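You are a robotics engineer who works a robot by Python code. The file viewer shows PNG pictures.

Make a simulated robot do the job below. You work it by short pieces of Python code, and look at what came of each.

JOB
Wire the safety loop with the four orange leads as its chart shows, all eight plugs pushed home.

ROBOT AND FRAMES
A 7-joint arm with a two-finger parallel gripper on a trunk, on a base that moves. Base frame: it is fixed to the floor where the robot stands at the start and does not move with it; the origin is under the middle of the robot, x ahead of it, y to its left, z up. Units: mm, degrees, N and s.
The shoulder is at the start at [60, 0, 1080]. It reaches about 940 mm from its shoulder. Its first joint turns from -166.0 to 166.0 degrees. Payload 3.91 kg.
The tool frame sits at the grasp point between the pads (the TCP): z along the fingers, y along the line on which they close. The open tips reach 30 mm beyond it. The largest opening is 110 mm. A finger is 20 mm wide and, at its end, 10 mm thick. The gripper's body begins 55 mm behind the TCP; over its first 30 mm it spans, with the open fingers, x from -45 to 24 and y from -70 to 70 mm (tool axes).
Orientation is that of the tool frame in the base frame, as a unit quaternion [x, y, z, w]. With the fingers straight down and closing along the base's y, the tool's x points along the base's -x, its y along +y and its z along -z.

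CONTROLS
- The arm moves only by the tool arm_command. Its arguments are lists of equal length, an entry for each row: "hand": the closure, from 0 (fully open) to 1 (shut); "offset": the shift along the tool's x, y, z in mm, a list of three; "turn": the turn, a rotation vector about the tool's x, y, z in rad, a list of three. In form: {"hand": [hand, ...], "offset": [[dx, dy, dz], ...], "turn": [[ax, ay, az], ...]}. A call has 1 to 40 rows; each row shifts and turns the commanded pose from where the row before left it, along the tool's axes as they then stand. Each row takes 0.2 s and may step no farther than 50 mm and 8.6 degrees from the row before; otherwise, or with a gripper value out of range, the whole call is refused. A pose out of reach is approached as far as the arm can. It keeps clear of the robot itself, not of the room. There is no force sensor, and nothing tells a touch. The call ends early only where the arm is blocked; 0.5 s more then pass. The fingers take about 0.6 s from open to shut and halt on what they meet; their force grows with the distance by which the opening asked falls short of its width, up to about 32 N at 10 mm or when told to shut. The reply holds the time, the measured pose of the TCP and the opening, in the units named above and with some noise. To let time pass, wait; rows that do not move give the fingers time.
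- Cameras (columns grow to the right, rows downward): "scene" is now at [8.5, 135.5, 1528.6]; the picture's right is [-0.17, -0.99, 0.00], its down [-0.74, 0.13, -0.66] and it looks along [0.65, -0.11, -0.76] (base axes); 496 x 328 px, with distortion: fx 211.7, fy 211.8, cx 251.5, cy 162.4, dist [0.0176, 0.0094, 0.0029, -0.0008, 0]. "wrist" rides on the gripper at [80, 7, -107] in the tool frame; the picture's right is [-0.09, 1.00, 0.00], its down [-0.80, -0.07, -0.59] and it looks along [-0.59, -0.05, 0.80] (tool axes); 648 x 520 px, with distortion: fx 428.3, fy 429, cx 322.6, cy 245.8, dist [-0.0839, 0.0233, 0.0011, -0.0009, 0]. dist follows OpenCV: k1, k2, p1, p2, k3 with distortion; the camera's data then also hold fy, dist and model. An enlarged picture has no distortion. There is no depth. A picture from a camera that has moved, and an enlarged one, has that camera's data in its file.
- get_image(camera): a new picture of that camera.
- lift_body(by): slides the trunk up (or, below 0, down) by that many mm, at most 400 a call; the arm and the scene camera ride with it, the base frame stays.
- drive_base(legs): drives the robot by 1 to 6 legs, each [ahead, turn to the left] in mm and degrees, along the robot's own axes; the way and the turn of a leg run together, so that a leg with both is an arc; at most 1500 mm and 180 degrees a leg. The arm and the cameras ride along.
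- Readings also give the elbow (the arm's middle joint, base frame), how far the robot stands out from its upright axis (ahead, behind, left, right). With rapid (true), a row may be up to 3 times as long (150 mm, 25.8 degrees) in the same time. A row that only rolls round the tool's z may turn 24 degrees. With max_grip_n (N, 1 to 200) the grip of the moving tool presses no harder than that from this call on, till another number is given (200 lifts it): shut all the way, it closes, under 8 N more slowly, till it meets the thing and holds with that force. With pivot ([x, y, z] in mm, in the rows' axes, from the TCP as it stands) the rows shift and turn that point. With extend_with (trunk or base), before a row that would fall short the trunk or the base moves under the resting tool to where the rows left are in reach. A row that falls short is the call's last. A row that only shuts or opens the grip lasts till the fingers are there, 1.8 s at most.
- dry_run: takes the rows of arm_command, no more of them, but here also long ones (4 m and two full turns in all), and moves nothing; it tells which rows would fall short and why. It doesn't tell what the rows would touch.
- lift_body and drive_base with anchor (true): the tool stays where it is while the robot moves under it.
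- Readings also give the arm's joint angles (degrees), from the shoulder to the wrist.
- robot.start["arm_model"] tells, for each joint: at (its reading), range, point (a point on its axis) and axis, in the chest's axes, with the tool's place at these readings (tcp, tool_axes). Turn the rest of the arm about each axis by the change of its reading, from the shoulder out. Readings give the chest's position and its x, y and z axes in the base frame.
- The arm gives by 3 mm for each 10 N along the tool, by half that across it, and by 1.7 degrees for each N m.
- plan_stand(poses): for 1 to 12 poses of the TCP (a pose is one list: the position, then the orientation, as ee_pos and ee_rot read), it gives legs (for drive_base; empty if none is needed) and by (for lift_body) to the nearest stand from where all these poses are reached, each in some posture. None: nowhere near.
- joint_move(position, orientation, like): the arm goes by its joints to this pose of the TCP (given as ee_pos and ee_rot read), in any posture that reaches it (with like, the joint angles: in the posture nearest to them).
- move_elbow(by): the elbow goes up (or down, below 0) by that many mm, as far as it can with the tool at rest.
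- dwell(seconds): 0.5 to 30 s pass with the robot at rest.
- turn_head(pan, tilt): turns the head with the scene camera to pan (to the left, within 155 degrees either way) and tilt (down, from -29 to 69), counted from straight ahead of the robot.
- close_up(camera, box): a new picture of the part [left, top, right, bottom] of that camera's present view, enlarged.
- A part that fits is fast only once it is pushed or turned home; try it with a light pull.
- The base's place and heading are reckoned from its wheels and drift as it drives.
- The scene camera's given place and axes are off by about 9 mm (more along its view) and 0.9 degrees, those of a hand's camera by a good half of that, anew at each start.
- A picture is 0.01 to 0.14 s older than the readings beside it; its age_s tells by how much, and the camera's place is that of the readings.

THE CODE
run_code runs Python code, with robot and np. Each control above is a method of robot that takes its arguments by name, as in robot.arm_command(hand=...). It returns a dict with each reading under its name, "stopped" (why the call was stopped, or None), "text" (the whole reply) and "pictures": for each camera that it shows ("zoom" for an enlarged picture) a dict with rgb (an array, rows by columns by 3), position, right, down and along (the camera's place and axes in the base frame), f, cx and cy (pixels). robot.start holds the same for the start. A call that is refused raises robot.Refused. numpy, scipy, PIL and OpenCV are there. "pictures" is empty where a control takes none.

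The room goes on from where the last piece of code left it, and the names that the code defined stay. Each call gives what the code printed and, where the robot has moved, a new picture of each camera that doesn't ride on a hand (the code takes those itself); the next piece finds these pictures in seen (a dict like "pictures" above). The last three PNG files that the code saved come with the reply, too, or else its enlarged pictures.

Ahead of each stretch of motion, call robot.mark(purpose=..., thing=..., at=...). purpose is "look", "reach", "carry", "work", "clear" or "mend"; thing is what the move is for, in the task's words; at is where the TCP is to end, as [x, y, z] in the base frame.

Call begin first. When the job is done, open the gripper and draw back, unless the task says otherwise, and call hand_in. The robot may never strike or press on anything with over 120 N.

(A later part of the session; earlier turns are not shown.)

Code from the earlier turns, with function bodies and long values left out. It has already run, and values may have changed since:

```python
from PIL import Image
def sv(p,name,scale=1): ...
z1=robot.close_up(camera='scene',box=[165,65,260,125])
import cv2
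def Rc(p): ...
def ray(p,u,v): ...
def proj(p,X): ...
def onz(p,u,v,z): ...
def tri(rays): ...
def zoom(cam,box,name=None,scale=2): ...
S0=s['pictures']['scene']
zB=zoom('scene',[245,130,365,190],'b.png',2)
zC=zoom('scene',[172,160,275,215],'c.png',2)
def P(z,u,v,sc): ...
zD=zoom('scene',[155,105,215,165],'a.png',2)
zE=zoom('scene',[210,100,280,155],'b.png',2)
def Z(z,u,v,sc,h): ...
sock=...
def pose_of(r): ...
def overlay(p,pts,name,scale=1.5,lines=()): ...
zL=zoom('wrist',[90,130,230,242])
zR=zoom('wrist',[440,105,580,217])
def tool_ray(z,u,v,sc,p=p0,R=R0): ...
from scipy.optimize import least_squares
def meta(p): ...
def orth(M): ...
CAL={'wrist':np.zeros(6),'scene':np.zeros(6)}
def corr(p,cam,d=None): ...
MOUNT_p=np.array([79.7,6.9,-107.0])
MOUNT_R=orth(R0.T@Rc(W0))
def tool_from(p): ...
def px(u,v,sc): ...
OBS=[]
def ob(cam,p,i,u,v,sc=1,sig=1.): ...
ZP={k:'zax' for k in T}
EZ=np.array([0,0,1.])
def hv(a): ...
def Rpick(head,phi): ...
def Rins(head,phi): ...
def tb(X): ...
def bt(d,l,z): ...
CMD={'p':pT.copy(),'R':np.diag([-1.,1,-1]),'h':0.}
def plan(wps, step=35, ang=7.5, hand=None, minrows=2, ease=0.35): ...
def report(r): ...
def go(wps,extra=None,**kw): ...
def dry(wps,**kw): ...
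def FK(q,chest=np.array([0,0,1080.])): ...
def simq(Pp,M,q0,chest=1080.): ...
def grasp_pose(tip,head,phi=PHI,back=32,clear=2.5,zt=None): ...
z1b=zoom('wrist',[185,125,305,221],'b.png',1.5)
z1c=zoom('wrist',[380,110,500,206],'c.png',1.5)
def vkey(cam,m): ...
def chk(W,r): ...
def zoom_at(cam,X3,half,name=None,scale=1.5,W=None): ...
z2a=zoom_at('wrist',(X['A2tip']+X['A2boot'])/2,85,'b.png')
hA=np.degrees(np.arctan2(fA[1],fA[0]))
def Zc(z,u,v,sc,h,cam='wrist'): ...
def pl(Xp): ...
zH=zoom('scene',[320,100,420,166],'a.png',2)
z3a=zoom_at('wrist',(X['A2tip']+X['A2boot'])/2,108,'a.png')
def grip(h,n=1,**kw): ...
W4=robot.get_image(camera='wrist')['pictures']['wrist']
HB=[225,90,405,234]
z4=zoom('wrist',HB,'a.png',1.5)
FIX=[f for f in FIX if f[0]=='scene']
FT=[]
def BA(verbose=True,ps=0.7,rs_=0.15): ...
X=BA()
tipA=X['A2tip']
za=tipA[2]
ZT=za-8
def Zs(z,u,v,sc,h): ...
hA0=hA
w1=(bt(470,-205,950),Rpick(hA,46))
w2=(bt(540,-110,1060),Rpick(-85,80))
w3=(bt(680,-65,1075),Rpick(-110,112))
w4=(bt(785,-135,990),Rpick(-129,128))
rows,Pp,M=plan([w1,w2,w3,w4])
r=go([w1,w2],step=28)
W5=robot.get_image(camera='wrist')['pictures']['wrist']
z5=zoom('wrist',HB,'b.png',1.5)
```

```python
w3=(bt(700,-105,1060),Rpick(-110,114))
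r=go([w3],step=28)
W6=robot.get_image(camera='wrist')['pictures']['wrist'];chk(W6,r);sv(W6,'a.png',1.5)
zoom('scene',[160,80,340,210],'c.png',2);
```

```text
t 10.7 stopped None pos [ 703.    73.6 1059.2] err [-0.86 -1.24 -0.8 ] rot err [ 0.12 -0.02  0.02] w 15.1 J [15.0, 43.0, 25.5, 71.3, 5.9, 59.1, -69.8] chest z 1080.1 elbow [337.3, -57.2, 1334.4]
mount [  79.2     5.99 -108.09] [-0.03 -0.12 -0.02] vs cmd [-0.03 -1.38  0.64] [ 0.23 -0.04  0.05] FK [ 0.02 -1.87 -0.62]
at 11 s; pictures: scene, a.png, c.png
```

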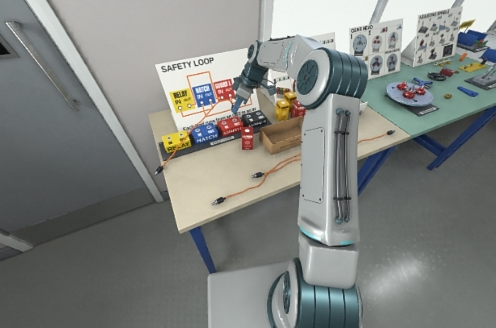

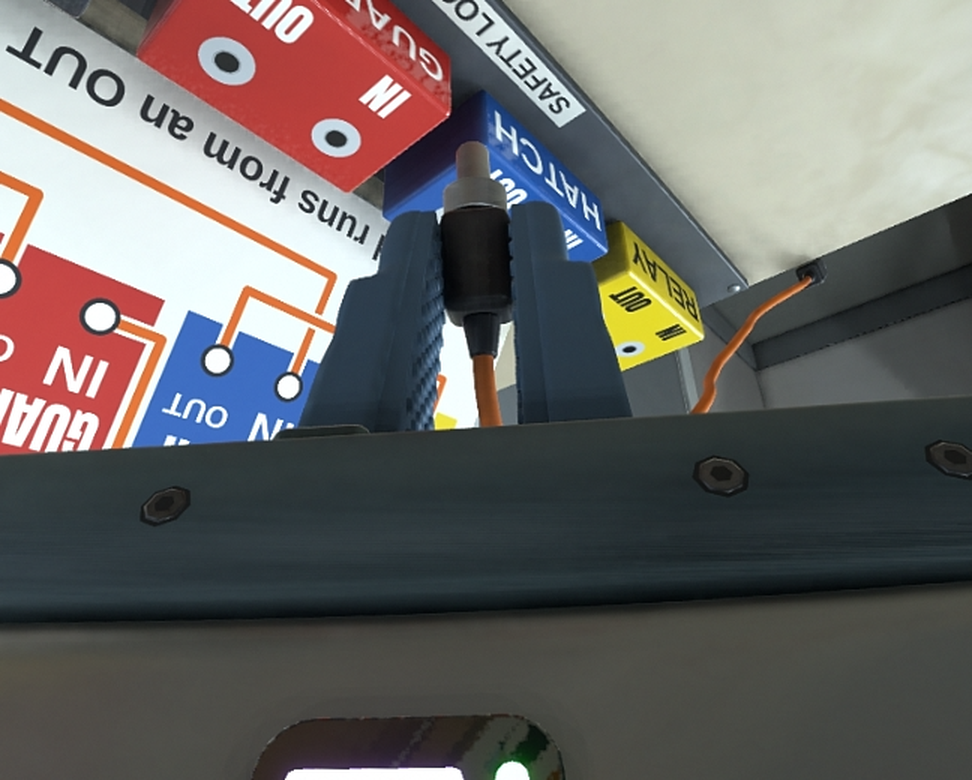

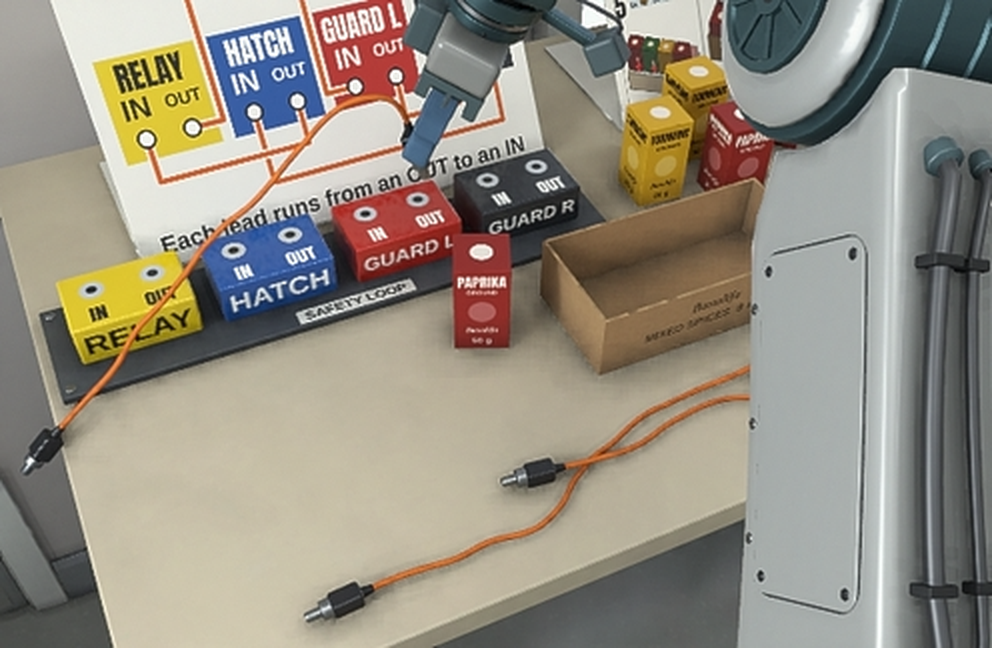

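```python
z6a=zoom('wrist',[470,140,578,227],'a.png',1.5)
z6b=zoom('scene',[150,140,210,190],'b.png',2)
z6c=zoom('wrist',[115,10,255,122],'c.png',1.5)
```

```text
at 11 s; pictures: a.png, b.png, c.png
```

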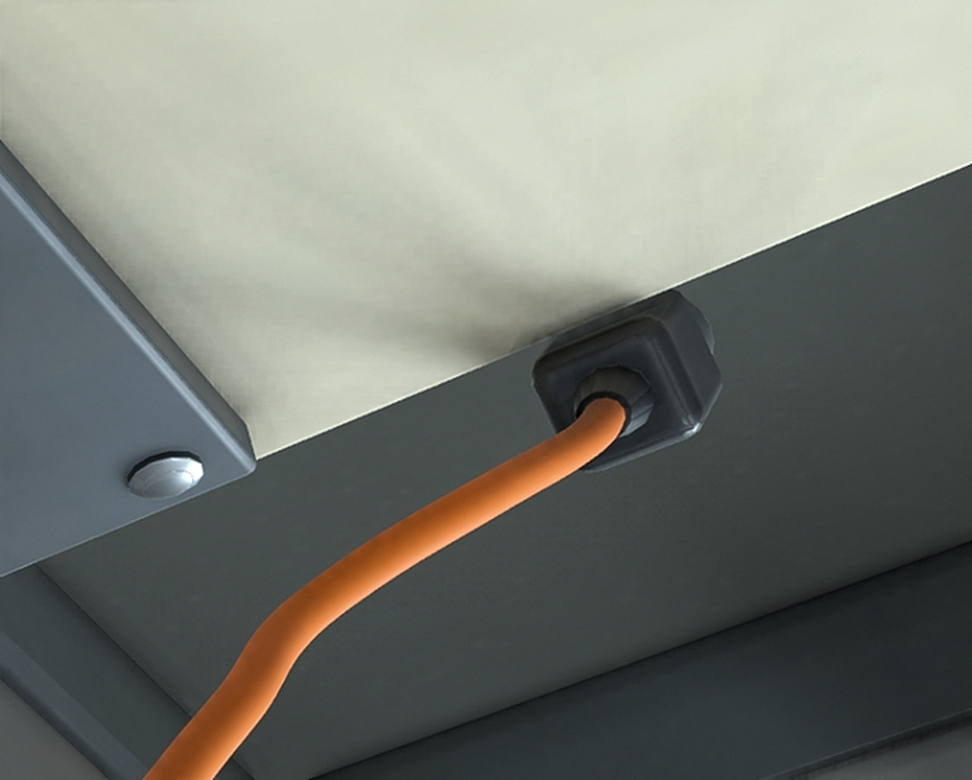

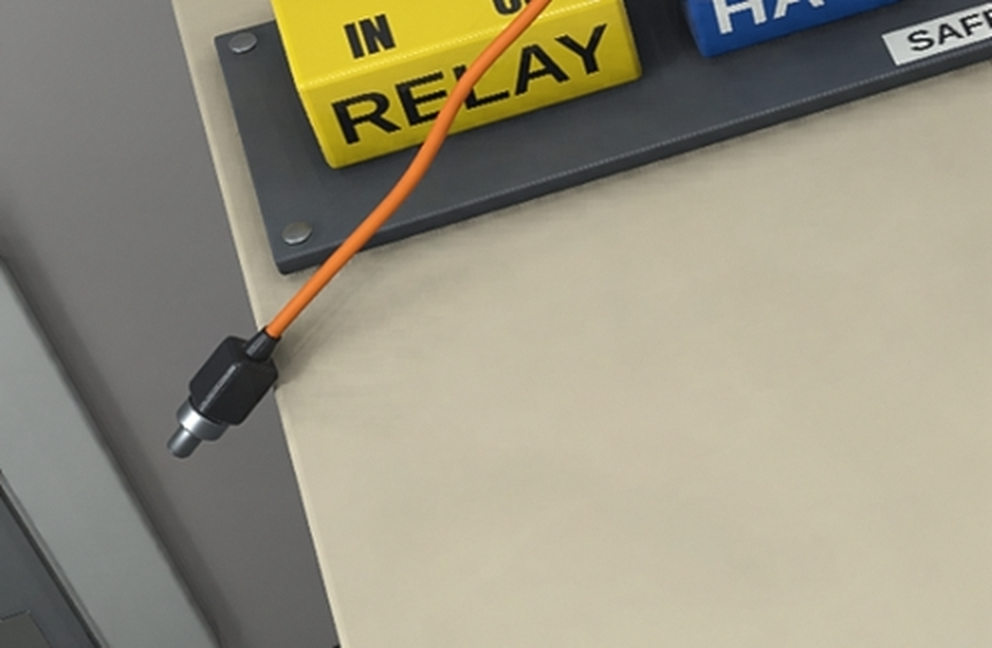

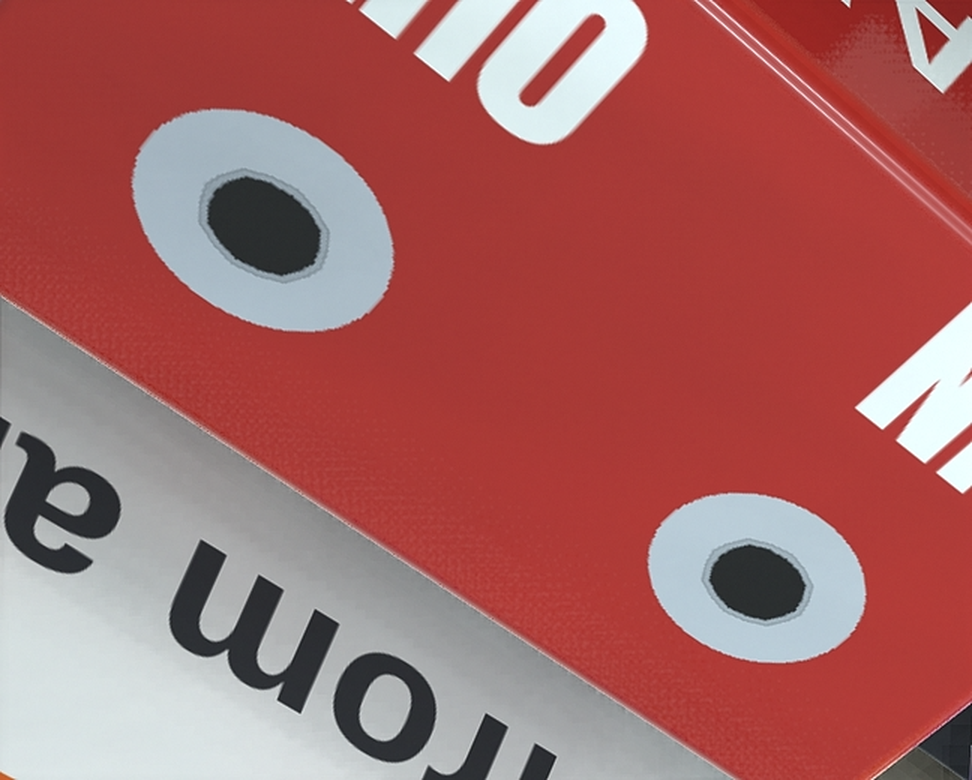

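```python
for k,(z,u,v) in sock.items(): ob('scene',z,k,u,v,2,0.7)
ob('wrist',z6c,'LO',264,225,1.5,1.5);ob('wrist',z6c,'LI',757,581,1.5,1.5)
for k in sock: ZP[k]='ztop'
ob('wrist',z6a,'screw',165,474,1.5,3);ob('scene',z6b,'screw',297,233,2,1)
X=BA()
for k in list(sock)+['screw']: print(k,X[k],tb(X[k]))
def Pc(z,u,v,sc,cam): return P(corr(z,cam,CAL[cam]+VD.get(vkey(cam,z),0)),u,v,sc)
Xb,e=tri([Pc(z6a,604,412,1.5,'wrist'),Pc(z6b,272,333,2,'scene')]);print('boot',tb(Xb),e)
for h in (840,850,860): print('tip',Zs(z6b,178,448,2,h),np.linalg.norm(Zs(z6b,178,448,2,h)-tb(Xb)))
Xk,e=tri([Pc(z6a,272,640,1.5,'wrist'),Pc(z6b,405,188,2,'scene')]);print('kink',tb(Xk),e)
print('edge',Zs(z6b,290,440,2,860),Zs(z6b,205,130,2,860))
for uv in [(133,185),(394,262),(200,212),(329,238),(207,212),(322,238)]: print(np.linalg.norm(Zc(z6c,*uv,1.5,X['LO'][2])-X['LO']))
```

```text
wrist [ 2.83  9.12 11.64 -0.57 -0.45 -0.12] [0.58 0.62 0.8  0.2  0.21 0.13]
scene [-4.2   1.06  3.74 -0.06  0.37 -0.99] [4.85 2.41 2.73 0.16 0.28 0.2 ]
[ 0.78  9.78 29.88] {'zax': np.float64(868.5241996308052), 'ztop': np.float64(905.7464098398386)} [1.64 2.77]
[[-0.08  0.28  0.11 -0.11 -0.02  0.01]
 [-0.08 -0.26  0.08  0.06 -0.    0.01]
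 [-0.05  0.36 -0.31 -0.01 -0.02  0.01]
 [-0.06  0.08  0.05 -0.01 -0.01 -0.01]
 [ 0.04 -0.09  0.    0.01 -0.    0.03]]
rms 0.31803247369692744 max 1.5198616060201324
fix [-0.13  0.39 -0.17 -0.58 -0.03  0.1   0.2   0.09 -0.19  0.11 -0.27 -0.2  -0.09  0.06 -0.45  0.21  0.15  0.03  0.39 -0.92  0.31 -0.41  0.6   0.67 -0.4   0.11
 -0.03 -0.16  0.06  0.12  0.07  0.12 -0.37 -0.27  0.47 -0.01]
RI [725.19 368.98 905.75] [794.78 174.26 905.75]
RO [739.98 319.07 905.75] [796.51 122.24 905.75]
HI [759.65 249.82 905.75] [798.1   50.27 905.75]
HO [774.3  199.94 905.75] [799.69  -1.69 905.75]
LI [794.14 130.92 905.8 ] [801.49 -73.49 905.8 ]
LO [808.96  80.54 905.7 ] [ 803.14 -125.98  905.7 ]
GI [829.04  11.73 905.75] [ 805.23 -197.63  905.75]
GO [843.64 -38.75 905.75] [ 806.63 -250.16  905.75]
screw [647.29 388.86 867.65] [724.41 213.14 867.65]
boot [677.89 225.75 874.69] [0.2559724007950198, 0.2559724007952755]
tip [675.64 264.75 840.  ] 52.24194641824777
tip [666.44 262.81 850.  ] 45.981291887039376
tip [657.25 260.88 860.  ] 43.31202553623128
kink [704.37 178.64 906.67] [10.135460193633318, 10.135460193633323]
edge [647.2  229.54 860.  ] [791.41 234.72 860.  ]
10.517453333654966
10.716042996486767
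5.211138882021181
5.3225129316244
4.6330828769384915
4.737218060780077
at 11 s; pictures: none, as the robot has not moved
```

```python
wA=(bt(560,-125,1145),Rpick(-110,116))
robot.mark(purpose='mend',thing='draw loose end of first lead back onto the table',at=wA[0].tolist())
r=go([wA],step=22)
W7=robot.get_image(camera='wrist')['pictures']['wrist'];chk(W7,r);sv(W7,'a.png',1.5)
z7=zoom('scene',[150,80,330,210],'c.png',2);
```

```text
t 13.0 stopped None pos [ 573.4   19.8 1143.8] err [-0.03 -0.4  -1.2 ] rot err [-0.37 -0.06 -0.09] w 15.1 J [31.8, 19.4, 30.9, 95.8, 16.9, 60.4, -80.5] chest z 1080.1 elbow [206.9, -66.5, 1429.6]
mount [  79.54    6.58 -106.93] [-0.   -0.18 -0.04] vs cmd [ 0.35 -0.14 -0.82] [-0.21 -0.14 -0.05] FK [-0.55  0.09 -0.01]
at 13 s; pictures: scene, a.png, c.png
```

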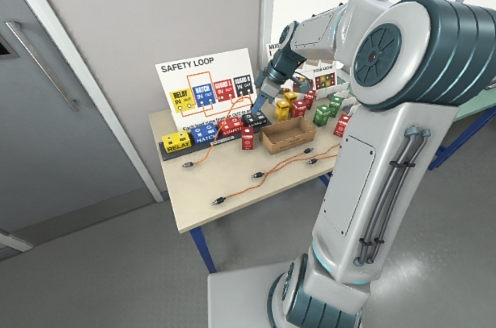

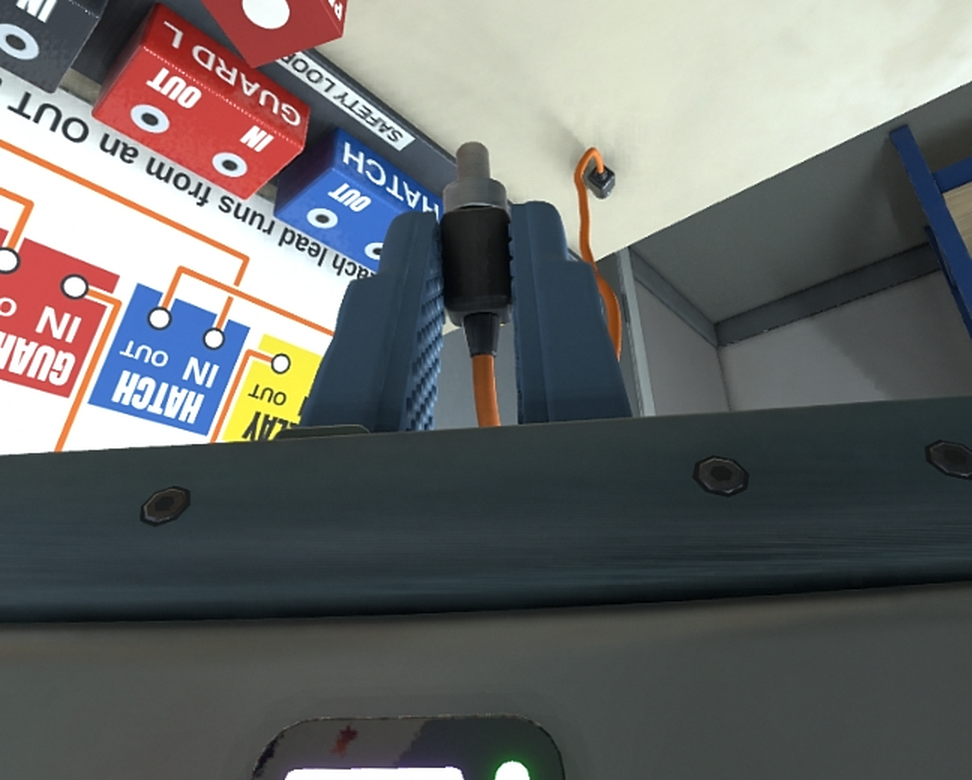

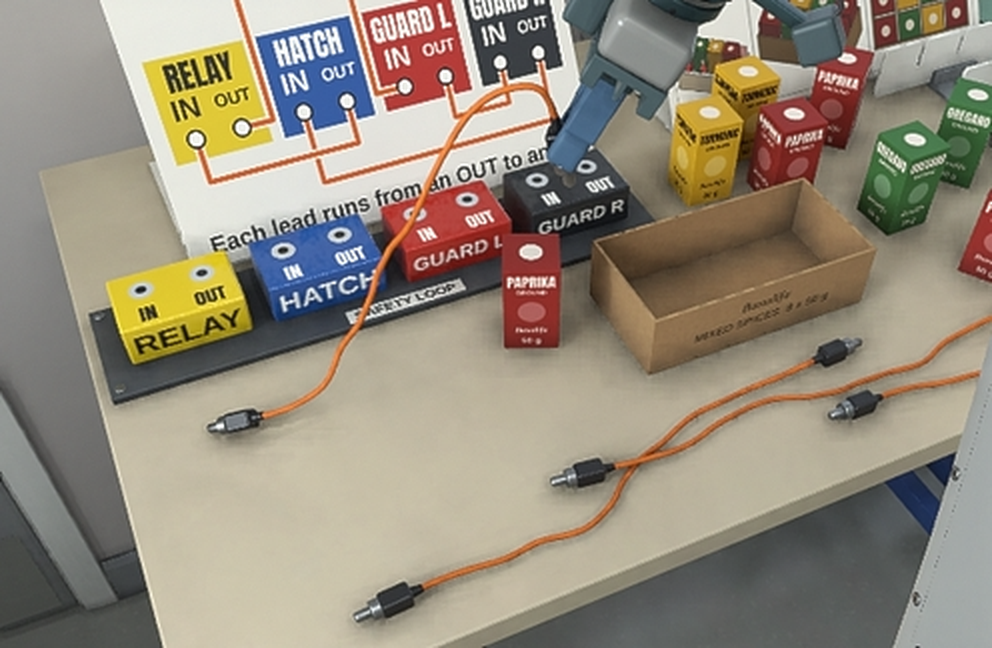

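```python
z7a=zoom('wrist',[345,75,453,162],'a.png',1.5)
z7b=zoom('scene',[170,145,230,185],'b.png',2)
z7c=zoom('wrist',[0,10,260,180],'c.png',1.5)
print(z7c['rgb'].shape,z7c['f'])
```

```text
(520, 648, 3) 991.3
at 13 s; pictures: a.png, b.png, c.png
```

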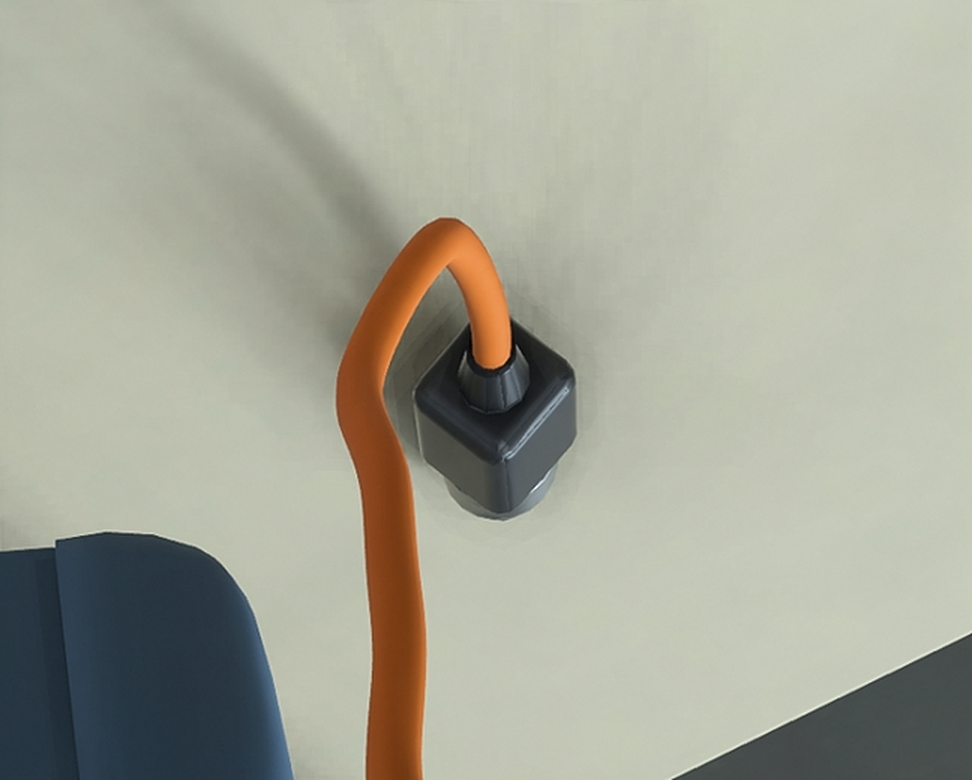

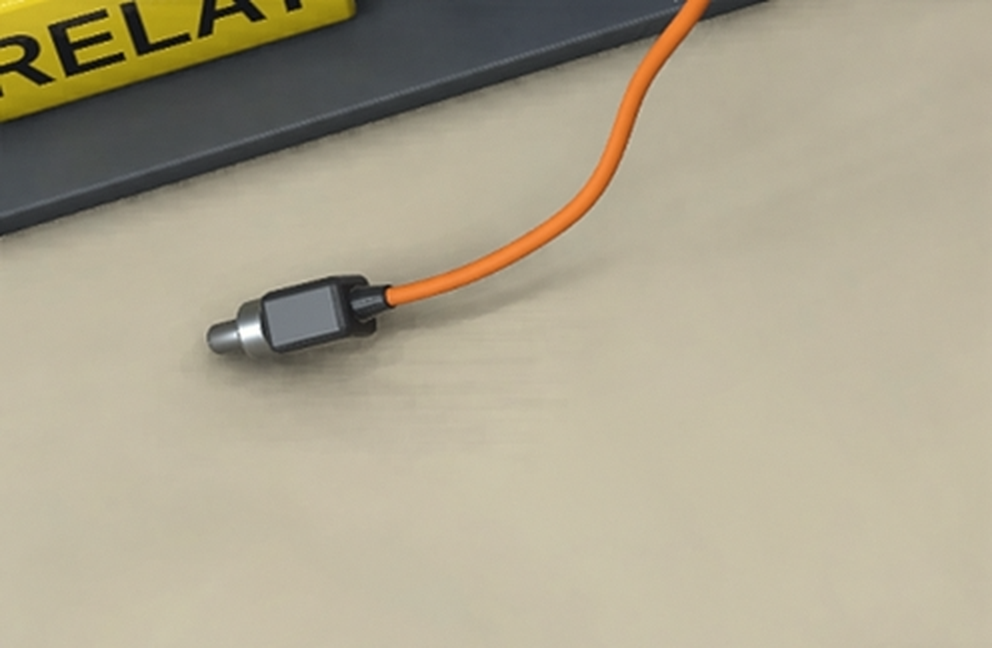

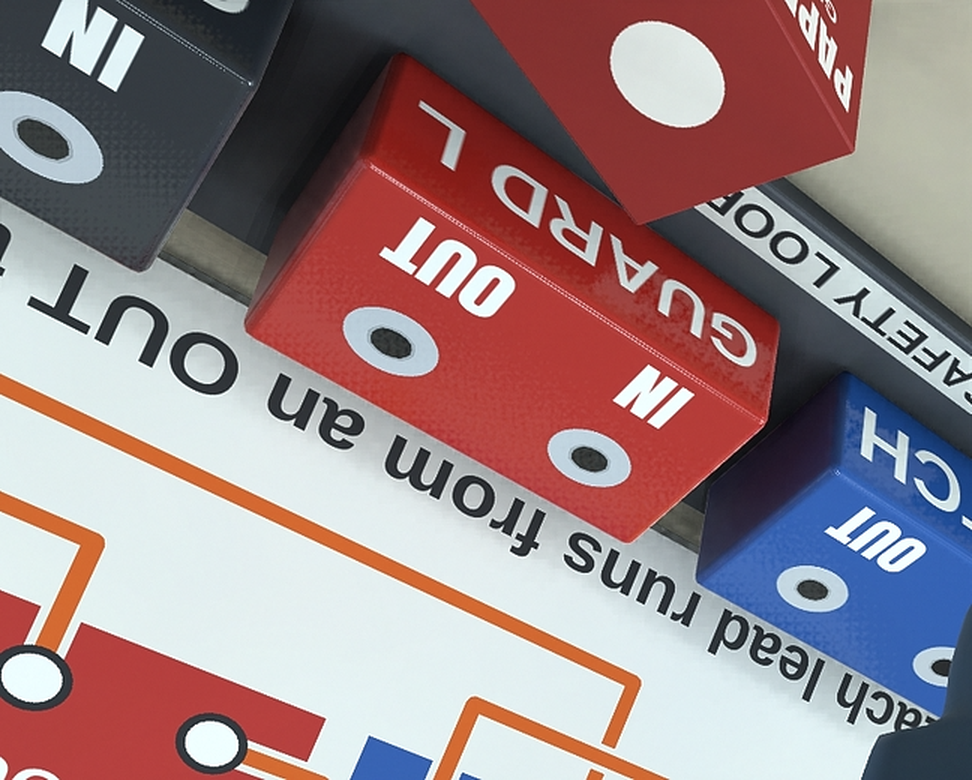

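```python
for k,uv in {'GI':(44,139),'LO':(391,342),'LI':(589,457),'HO':(812,589)}.items(): ob('wrist',z7c,k,*uv,1.5,1)
X=BA()
for k in list(sock): print(k,X[k],tb(X[k]))
Xb,e=tri([Pc(z7a,491,358,1.5,'wrist'),Pc(z7b,388,296,2,'scene')]);print('boot',tb(Xb),e)
for h in (864,868): print('tip',Zs(z7b,210,340,2,h),np.linalg.norm(Zs(z7b,210,340,2,h)-tb(Xb)))
for uv,uv2 in [((637,223),(454,318)),((856,149),(455,406))]: print('pap',tb(tri([Pc(z7c,*uv,1.5,'wrist'),Pc(zE,*uv2,2,'scene')])[0]))
print('chart pt',tb(tri([Pc(z7c,634,682,1.5,'wrist'),Pc(zD,719,126,2,'scene')])[0]),tb(tri([Pc(z7c,213,743,1.5,'wrist'),Pc(z1['pictures']['zoom'],593,348,2,'scene')])[0]))
```

```text
wrist [ 2.86  8.95 11.75 -0.61 -0.47 -0.12] [0.55 0.59 0.77 0.19 0.19 0.13]
scene [-4.44  1.08  4.08 -0.05  0.4  -0.97] [4.58 2.24 2.63 0.15 0.27 0.18]
[ 0.77  9.78 29.95] {'zax': np.float64(868.511637094364), 'ztop': np.float64(906.2690494865006)} [1.59 2.39]
[[-0.09  0.24  0.11 -0.09 -0.03  0.01]
 [-0.11 -0.32  0.05  0.08 -0.02  0.01]
 [-0.05  0.29 -0.35  0.01 -0.02  0.01]
 [-0.07  0.03  0.04 -0.01 -0.01 -0.01]
 [ 0.03  0.15  0.05 -0.06  0.01 -0.01]
 [ 0.05 -0.21  0.07  0.03  0.    0.03]]
rms 0.3192289015707872 max 1.4921762504880591
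fix [-0.09  0.34 -0.14 -0.62 -0.07  0.12  0.19  0.1  -0.14  0.11 -0.23 -0.19 -0.1   0.08 -0.44  0.22  0.15  0.03  0.38 -0.91  0.31 -0.4   0.62  0.67 -0.43  0.12
 -0.02 -0.16  0.07  0.12  0.04  0.13 -0.34 -0.26  0.43 -0.  ]
RI [724.84 368.38 906.27] [794.29 173.77 906.27]
RO [739.59 318.53 906.27] [796.   121.81 906.27]
HI [759.22 249.35 906.27] [797.56  49.92 906.27]
HO [773.67 199.62 906.32] [799.01  -1.85 906.32]
LI [793.68 130.41 906.28] [800.92 -73.86 906.28]
LO [808.4   80.27 906.24] [ 802.53 -126.09  906.24]
GI [828.64  11.35 906.24] [ 804.75 -197.89  906.24]
GO [843.04 -38.98 906.27] [ 805.99 -250.22  906.27]
boot [637.08 111.89 882.18] [0.22187685607995572, 0.22187685608017066]
tip [656.55 155.27 864.  ] 50.90766856571733
tip [652.85 155.13 868.  ] 48.16466164096526
pap [ 695.97 -119.22  947.99]
pap [ 651.24 -101.62  948.71]
chart pt [879.86 -10.92 905.11] [ 917.92 -109.08  962.7 ]
at 13 s; pictures: none, as the robot has not moved
```

```python
from scipy.ndimage import map_coordinates,gaussian_filter,gaussian_filter1d
def cw(z): return corr(z,'wrist',CAL['wrist']+VD.get(vkey('wrist',z),0))
CAMT={}
def cam_tool(z):
    q=dict(z);q['position']=MOUNT_p;q['right'],q['down'],q['along']=MOUNT_R.T;return corr(q,'wrist')
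def tool_true(z):
    c=cw(z);t=cam_tool(z);R=Rc(c)@Rc(t).T;return c['position']-R@t['position'],R
def edges(img,uv,nrm,half,sig=1.0):
    s_=np.arange(-half,half+.01,.25)
    U=uv[:,None,:]+s_[None,:,None]*nrm[:,None,:]
    tan=np.c_[-nrm[:,1],nrm[:,0]];prof=0
    for o in (-1.5,0,1.5):
        V=U+o*tan[:,None,:]
        prof=prof+np.stack([map_coordinates(img[...,c].astype(float),[V[...,1],V[...,0]],order=1,mode='nearest') for c in range(3)],-1)/3
    g=np.linalg.norm(gaussian_filter1d(prof,sig*4,axis=1,order=1),axis=2)*4
    i=np.clip(g.argmax(1),1,len(s_)-2);n=np.arange(len(uv))
    a,b,c=g[n,i-1],g[n,i],g[n,i+1];dl=np.clip(0.5*(a-c)/np.minimum(a-2*b+c,-1e-9),-1,1)
    ok=(i>2)&(i<len(s_)-3)&(uv[:,0]>half)&(uv[:,1]>half)&(uv[:,0]<img.shape[1]-half)&(uv[:,1]<img.shape[0]-half)
    return uv+((s_[i]+dl*.25)[:,None])*nrm,np.where(ok,b,0)
RING=10.6
def ringfit(z,C,cam=None,rad=None,name=None,start=2.5,keep=None):
    c=cam or cw(z);C=np.array(C,float);r_=rad or RING
    th=np.linspace(0,2*np.pi,180,endpoint=False)
    if keep is not None: th=th[keep(np.degrees(th))]
    D=np.c_[np.cos(th),np.sin(th),0*th]
    for hw in (start,start/2,.6):
        uv=proj(c,C+r_*D);u2=proj(c,C+(r_+.1)*D);t=proj(c,C+r_*D+.1*np.c_[-D[:,1],D[:,0],D[:,2]])-uv;t/=np.linalg.norm(t,axis=1)[:,None]
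        nrm=np.c_[t[:,1],-t[:,0]];sc=np.median(np.abs(((u2-uv)*nrm).sum(1)))*10
        e,g=edges(z['rgb'],uv,nrm,max(3,hw*sc));ok=g>max(3,0.3*np.percentile(g,75))
        def f(x):
            Cc=np.r_[x[:2],C[2]] if rad is None else x;rr=x[2] if rad is None else rad
            return ((proj(c,Cc+rr*D[ok])-e[ok])*nrm[ok]).sum(1)
        s=least_squares(f,np.r_[C[:2],r_] if rad is None else C,loss='cauchy',f_scale=.7)
        if rad is None: C=np.r_[s.x[:2],C[2]];r_=s.x[2]
        else: C=s.x
    if name: overlay({**c,'rgb':z['rgb']},[C],name,1.5,[C+r_*D])
    return C,r_,int((np.abs(s.fun)<1).sum()),float(np.median(np.abs(s.fun)))
for z,ks in ((z6c,['LO','LI']),(z7c,['LO','LI','HO'])):
    for k in ks: print(k,ringfit(z,X[k]))
# held plug from the picture at closing
za=ZG['zax'];p4,R4=tool_true(z4);p3,R3=tool_true(z3a)
print('before closing',R3.T@(X['A2tip']-p3),R3.T@(X['A2boot']-p3))
t4=Zc(z4,485,51,1.5,za);print('after',R4.T@(t4-p4),R4.T@hv(hA0))
print('cam in tool',cam_tool(z4)['position'])
```

```text
LO (array([808.33,  80.19, 906.24]), np.float64(10.567783083892381), 180, 0.15904938021092319)
LI (array([793.62, 130.45, 906.28]), np.float64(10.562667460313845), 180, 0.11395048643568931)
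LO (array([808.44,  80.41, 906.24]), np.float64(10.51206692701526), 180, 0.04381757075511769)
LI (array([793.82, 130.42, 906.28]), np.float64(10.50123607424782), 180, 0.04305800525099193)
HO (array([773.59, 199.67, 906.32]), np.float64(10.496771910677603), 180, 0.035361106404548676)
before closing [15.8  -0.55 50.01] [-16.23  -0.18   9.15]
after [16.53  0.03 49.91] [0.62 0.   0.79]
cam in tool [  65.33    8.5  -102.87]
at 13 s; pictures: none, as the robot has not moved
```

```python
from scipy.spatial import ConvexHull
SH=dict(rp=3.93,ch=1.2,rc=7.4,sc=12.0,L=52.,rb0=4.5,rb1=3.0)
def plug_parts(tip,f,sh):
    f=f/np.linalg.norm(f);a=np.cross(f,[0.31,0.57,0.76]);a/=np.linalg.norm(a);b=np.cross(f,a)
    th=np.linspace(0,2*np.pi,96,endpoint=False);D=np.outer(np.cos(th),a)+np.outer(np.sin(th),b)
    def mk(prof): return np.vstack([tip-s_*f+r*D for s_,r in prof]),np.repeat([s_ for s_,r in prof],len(th))
    ch=sh['ch']
    return [mk([(0,sh['rp']-ch),(ch*.3,sh['rp']-ch*.3),(ch,sh['rp']),(sh['sc'],sh['rp'])]),
            mk([(sh['sc'],sh['rc']-.4),(sh['sc']+.4,sh['rc']),(19.2,sh['rc'])]),
            mk([(44,sh['rb0']),(sh['L'],sh['rb1'])])]
def pproj(c,Xs):
    q=(Xs-c['position'])@Rc(c);return q[:,:2]/q[:,2:]*c['f']+[c['cx'],c['cy']]
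def hulls(c,tip,f,sh):
    out=[]
    for Xs,ss in plug_parts(tip,f,sh):
        uv=pproj(c,Xs);h=ConvexHull(uv);out.append((uv[h.vertices],ss[h.vertices],h.equations))
    return out
def samples(H,sp=3):
    res=[]
    for k,(V,ss,eq) in enumerate(H):
        Vc=np.vstack([V,V[:1]]);sc=np.r_[ss,ss[0]];d=np.r_[0,np.cumsum(np.linalg.norm(np.diff(Vc,axis=0),axis=1))]
        t=np.arange(0,d[-1],sp);uv=np.c_[np.interp(t,d,Vc[:,0]),np.interp(t,d,Vc[:,1])];s_=np.interp(t,d,sc)
        j=(uv@eq[:,:2].T+eq[:,2]).argmax(1);nrm=eq[j,:2]
        ok=[(s_<7.5),(s_<17.5),(s_>47.5)][k]
        if k==1: ok&=((uv@H[0][2][:,:2].T+H[0][2][:,2]).max(1)>3)
        res.append((uv[ok],nrm[ok]))
    return res
def sdist(eq,e): return (e@eq[:,:2].T+eq[:,2]).max(1)
def plug_edges(z,c,tip,f,sh,hw):
    H=hulls(c,tip,f,sh);sc=c['f']/np.linalg.norm(tip-c['position']);E=[]
    for uv,nrm in samples(H):
        e,g=edges(z['rgb'],uv,nrm,max(2.5,hw*sc),0.8);E.append(e[g>3])
    return E
def draw_plug(z,c,tip,f,name,sc=1.5,E=None,extra=()):
    im=np.array(Image.fromarray(z['rgb']).resize((int(z['rgb'].shape[1]*sc),int(z['rgb'].shape[0]*sc)),Image.LANCZOS))
    for V,_,_ in hulls(c,tip,f,SH): cv2.polylines(im,[np.round(((V+.5)*sc-.5)*16).astype(np.int32)],True,(0,255,0),1,cv2.LINE_AA,4)
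    for L in extra: cv2.polylines(im,[np.round(((L+.5)*sc-.5)*16).astype(np.int32)],True,(255,255,0),1,cv2.LINE_AA,4)
    for e in (E or []):
        for q in (e+.5)*sc-.5: cv2.circle(im,(int(round(q[0])),int(round(q[1]))),1,(255,0,255),-1)
    Image.fromarray(im).save(name)
def ang2f(a,b): a,b=np.radians([a,b]);return np.array([np.sin(a)*np.cos(b),np.sin(b),np.cos(a)*np.cos(b)])
# shape from the views of the plug lying on the table
keys=['rp','ch','rc','sc','L','rb0','rb1']
views=[z2a,z3a,z4]
st=[np.r_[X['A2tip'][:2],hA0],np.r_[X['A2tip'][:2],hA0],np.r_[t4[:2],hA0]]
x=np.r_[[SH[k] for k in keys],np.ravel(st)]
for hw in (1.0,.5,.3):
    sh=dict(zip(keys,x[:7]));st=x[7:].reshape(-1,3)
    EE=[plug_edges(z,cw(z),np.r_[s_[:2],za],hv(s_[2]),sh,hw) for z,s_ in zip(views,st)];cs=[cw(z) for z in views]
    def f(x):
        sh=dict(zip(keys,x[:7]));r=[]
        for c,s_,E in zip(cs,x[7:].reshape(-1,3),EE):
            for (V,ss,eq),e in zip(hulls(c,np.r_[s_[:2],za],hv(s_[2]),sh),E): r.append(sdist(eq,e))
        return np.concatenate(r)
    s_=least_squares(f,x,loss='cauchy',f_scale=.7,diff_step=1e-5);x=s_.x
SH=dict(zip(keys,x[:7]));print(SH,x[7:].reshape(-1,3),np.median(np.abs(s_.fun)))
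st=x[7:].reshape(-1,3)
draw_plug(z3a,cw(z3a),np.r_[st[1,:2],za],hv(st[1,2]),'a.png',E=EE[1])
def fit_held(z,x0=(16.3,0,50,38,0),name=None,hws=(1.5,.6,.3),prior=3.):
    c=cam_tool(z);x=np.array(x0,float);xi=x.copy()
    for hw in hws:
        E=plug_edges(z,c,x[:3],ang2f(*x[3:]),SH,hw)
        def f(x): return np.concatenate([sdist(eq,e) for (V,ss,eq),e in zip(hulls(c,x[:3],ang2f(*x[3:]),SH),E)]+[[(x[3]-xi[3])/prior]])
        s_=least_squares(f,x+1e-3,loss='cauchy',f_scale=.7,diff_step=None,x_scale=1);x=s_.x
    if name: draw_plug(z,c,x[:3],ang2f(*x[3:]),name,E=E)
    print('held',x,'n',[len(e) for e in E],'med',np.median(np.abs(s_.fun)).round(2))
    return x
HB=[212,82,420,249]
zh=zoom('wrist',HB)
for z in (z4,z5): fit_held(z)
HELD=fit_held(zh,name='b.png')
```

```text
{'rp': np.float64(3.8340517264724956), 'ch': np.float64(1.5387116919757484), 'rc': np.float64(7.297907330737551), 'sc': np.float64(11.762375227145903), 'L': np.float64(50.88972199682947), 'rb0': np.float64(4.206233419865955), 'rb1': np.float64(3.031638319745794)} [[ 527.65 -153.41  -68.3 ]
 [ 527.36 -153.32  -68.57]
 [ 526.75 -153.91  -68.27]] 0.31150233643685965
held [16.38 -0.14 48.97 37.81 -0.33] n [72, 67, 16] med 0.3
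held [16.86  0.08 48.21 37.75 -0.1 ] n [72, 66, 15] med 0.37
held [16.15 -0.08 50.77 38.23 -0.11] n [62, 56, 41] med 0.59
at 13 s; pictures: a.png, b.png
```

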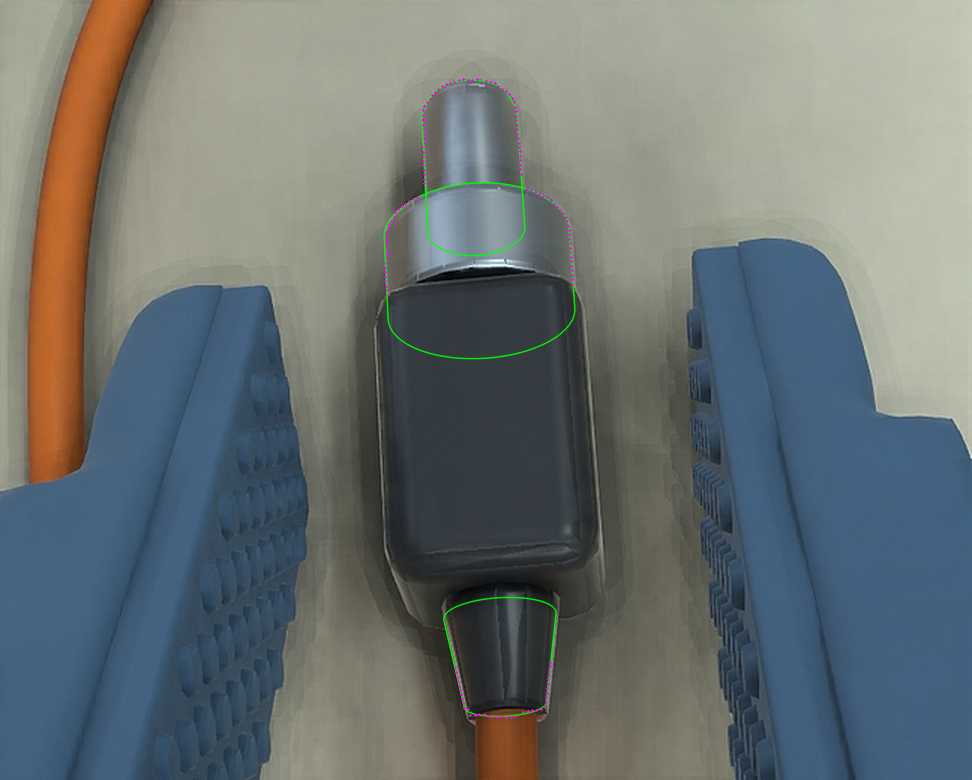

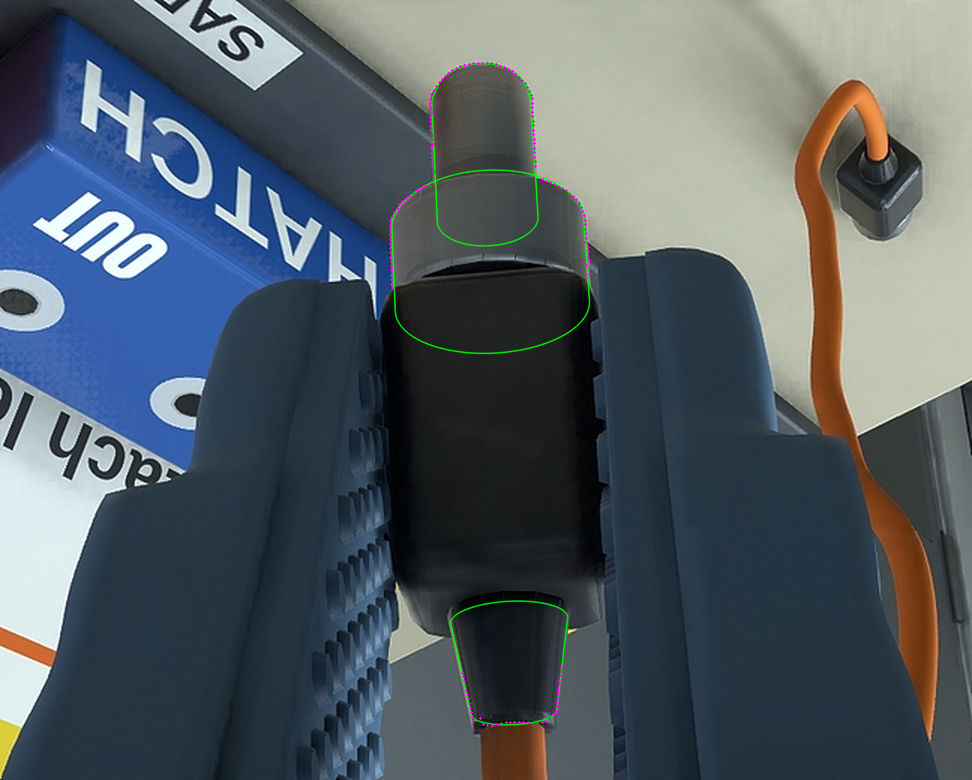

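```python
TIP=np.array([17.0,0,49.5]);PH=39.0;HI_=-110
def ins_pose(S,h,head=None,ph=None):
    R=Rins(HI_ if head is None else head,PH if ph is None else ph);return np.array(S)+h*EZ-R@TIP,R
S=X['LO'];hov=ins_pose(S,16);print(tb(hov[0]))
wps=[(bt(690,-135,1090),Rpick(-110,124)),(hov[0]+np.array([-6,0,45]),hov[1]),hov]
dry(wps+[ins_pose(S,-14)])
robot.mark(purpose='carry',thing='first lead plug to GUARD L OUT',at=ins_pose(S,-12)[0].tolist())
r=go(wps,step=26,ease=.6)
W8=robot.get_image(camera='wrist')['pictures']['wrist'];chk(W8,r)
IB=[222,25,402,169]
z8=zoom('wrist',IB)
print(ringfit(z8,S,name='a.png'));print(ringfit(z8,S,rad=10.52))
z8s=zoom('scene',[150,80,330,210],'c.png',2);
```

```text
[ 792.34 -140.86  971.4 ]
11 rows
every row is in reach
t 16.5 stopped None pos [801.8  62.5 970.1] err [-0.47 -0.91 -1.3 ] rot err [0.16 0.03 0.07] w 15.1 J [15.7, 66.7, 30.3, 45.7, 11.6, 60.4, -80.2] chest z 1079.8 elbow [413.5, -82.3, 1199.5]
mount [  78.77    6.31 -105.49] [0.01 0.06 0.06] vs cmd [ 0.74  0.4  -2.02] [0.12 0.08 0.02] FK [-0.37 -0.73 -0.47]
(array([808.23,  80.62, 906.24]), np.float64(10.4777422376389), 180, 0.15837664938251395)
(array([808.44,  81.11, 905.82]), 10.52, 180, 0.15848648296561665)
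at 17 s; pictures: scene, a.png, c.png
```

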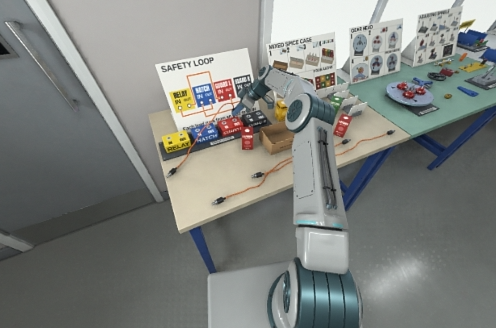

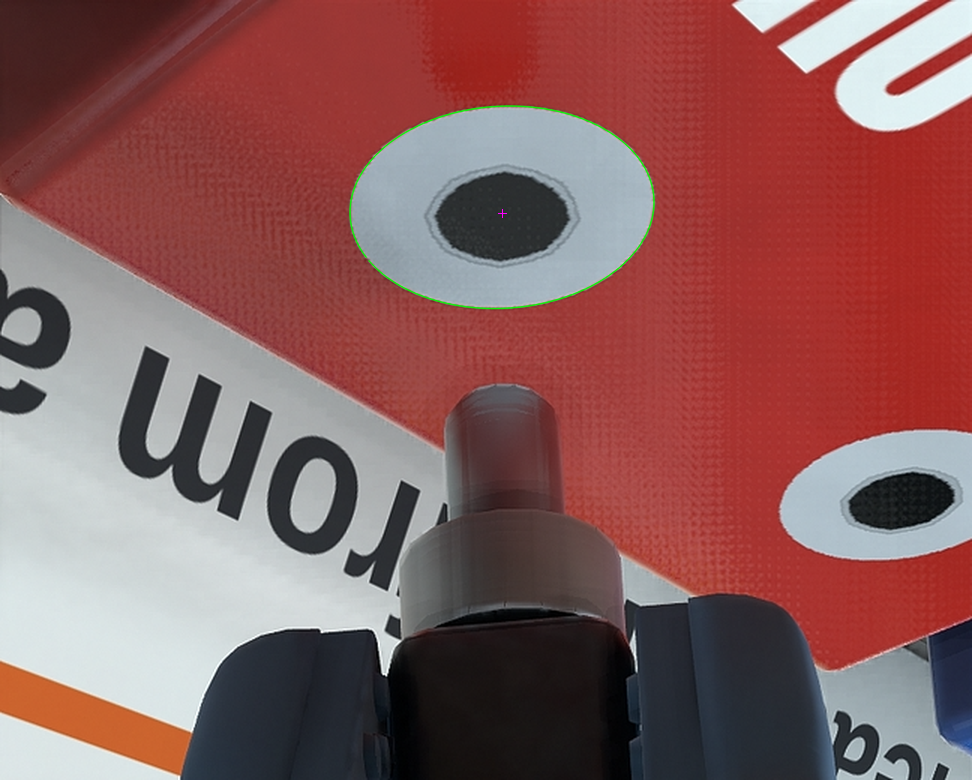

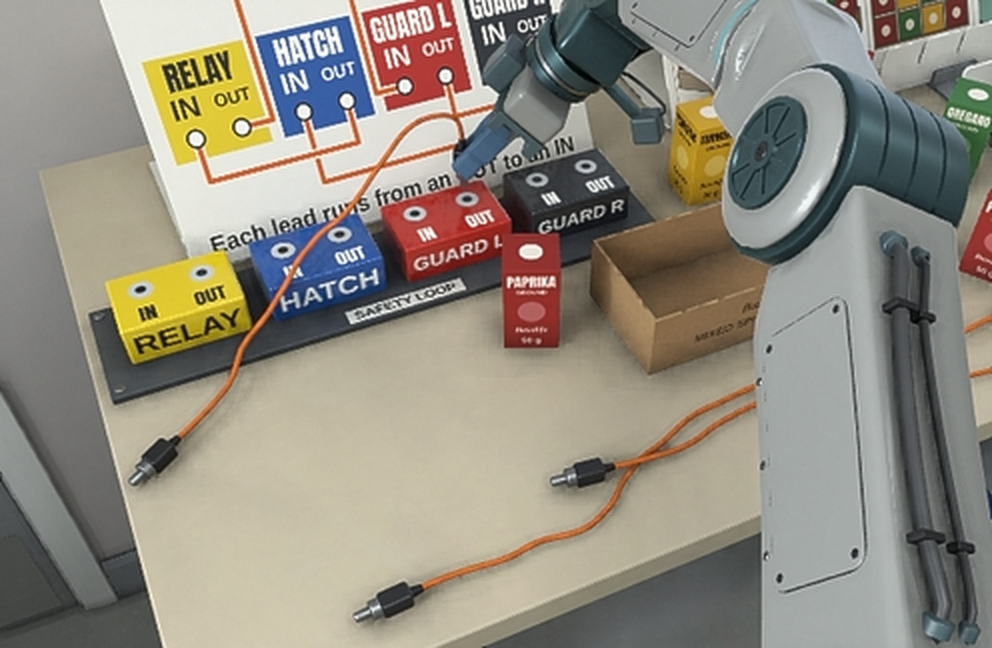

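```python
RING=10.5
def rel(z,S,name=None,keep=None):
    C,r_,n,md=ringfit(z,S,rad=RING,keep=keep)
    p,R=tool_true(z);tip=p+R@TIP;d=C-tip
    h=CMD['R'][:,0].copy();h[2]=0;h/=np.linalg.norm(h)
    print('socket',C,'n',n,'socket-tip',d,'along h',(d@h).round(2),'lat',(d@CMD['R'][:,1]).round(2))
    if name:
        c=cw(z);th=np.linspace(0,6.283,60);D=np.c_[np.cos(th),np.sin(th),0*th]
        draw_plug(z,cam_tool(z),TIP,ang2f(PH,0),name,extra=[pproj(c,C+RING*D),pproj(c,np.r_[tip[:2],C[2]]+3.9*D)])
    return d
zh=zoom('wrist',HB);fit_held(zh,(*TIP,PH,0))
d=rel(z8,S,'a.png')
zs=zoom_at('scene',S+[0,0,20],40)
p,R=tool_true(z8);tip=p+R@TIP
cs=corr(zs,'scene');th=np.linspace(0,6.283,60);D=np.c_[np.cos(th),np.sin(th),0*th]
print(ringfit(zs,S,cam=cs))
draw_plug(zs,cs,tip,R@ang2f(PH,0),'b.png',2.5,extra=[pproj(cs,S+RING*D)])
```

```text
held [16.29 -0.11 49.85 37.44 -0.35] n [62, 58, 40] med 0.42
socket [808.34  80.88 906.02] n 180 socket-tip [ -0.86   0.11 -14.44] along h 0.2 lat 0.84
(array([808.09,  80.31, 906.24]), np.float64(10.420443256694398), 180, 0.04258507950880541)
at 17 s; pictures: a.png, b.png
```

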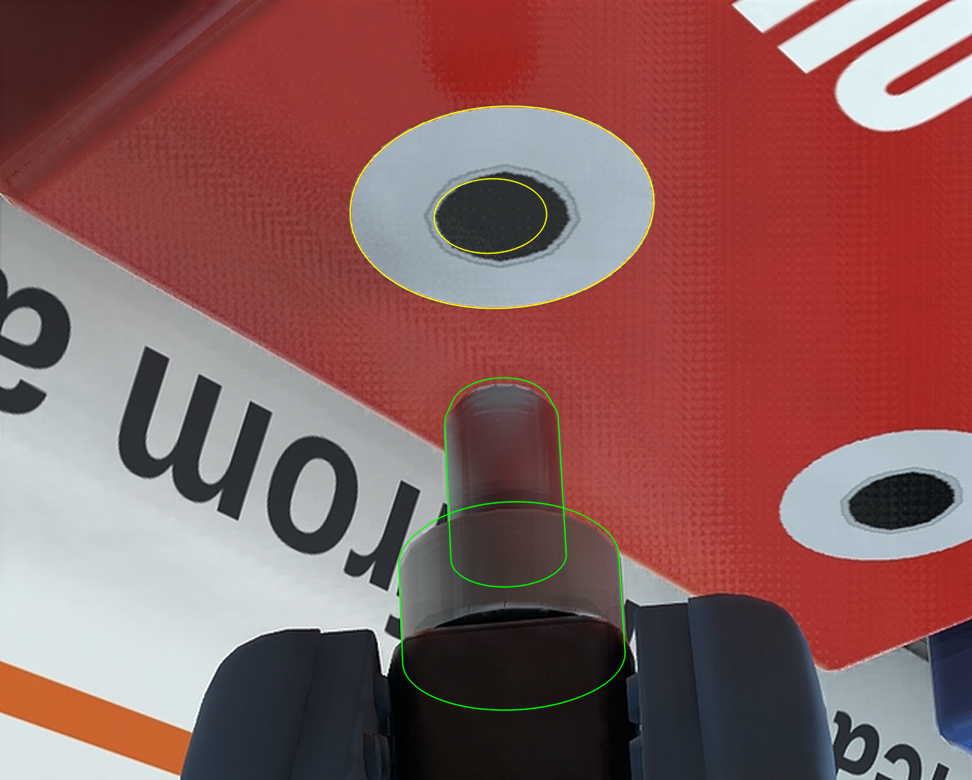

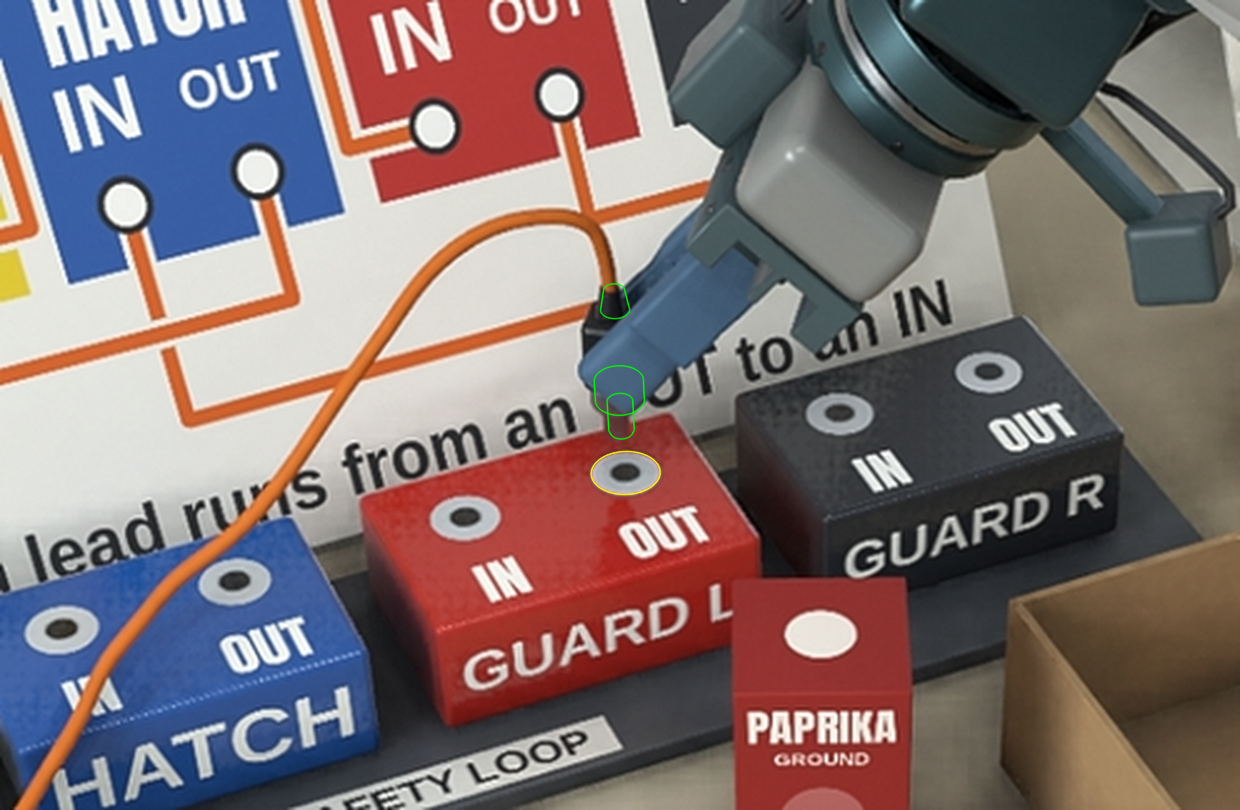

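```python
TIP=np.array([16.4,-0.05,49.6]);PH=38
d=rel(z8,S)
r=go([(CMD['p']+d+[0,0,1.5],None)],step=6)
z9=zoom('wrist',IB)
d=rel(z9,S,'a.png',keep=lambda t:np.abs((t-(HI_+180)+180)%360-180)>40)
zs=zoom_at('scene',S+[0,0,20],40,'b.png',2.5)
```

```text
socket [808.34  80.88 906.02] n 180 socket-tip [ -1.09  -0.37 -14.74] along h 0.72 lat 0.9
t 18.0 stopped None pos [800.8  61.8 958.4] err [-0.38 -1.24  0.24] rot err [0.16 0.03 0.07] w 15.1 J [16.0, 67.3, 30.4, 46.6, 11.6, 59.2, -81.0] chest z 1079.8 elbow [410.8, -78.8, 1195.5]
socket [807.33  80.23 907.36] n 139 socket-tip [-0.39  0.79 -1.94] along h -0.61 lat 0.63
at 18 s; pictures: scene, a.png, b.png
```

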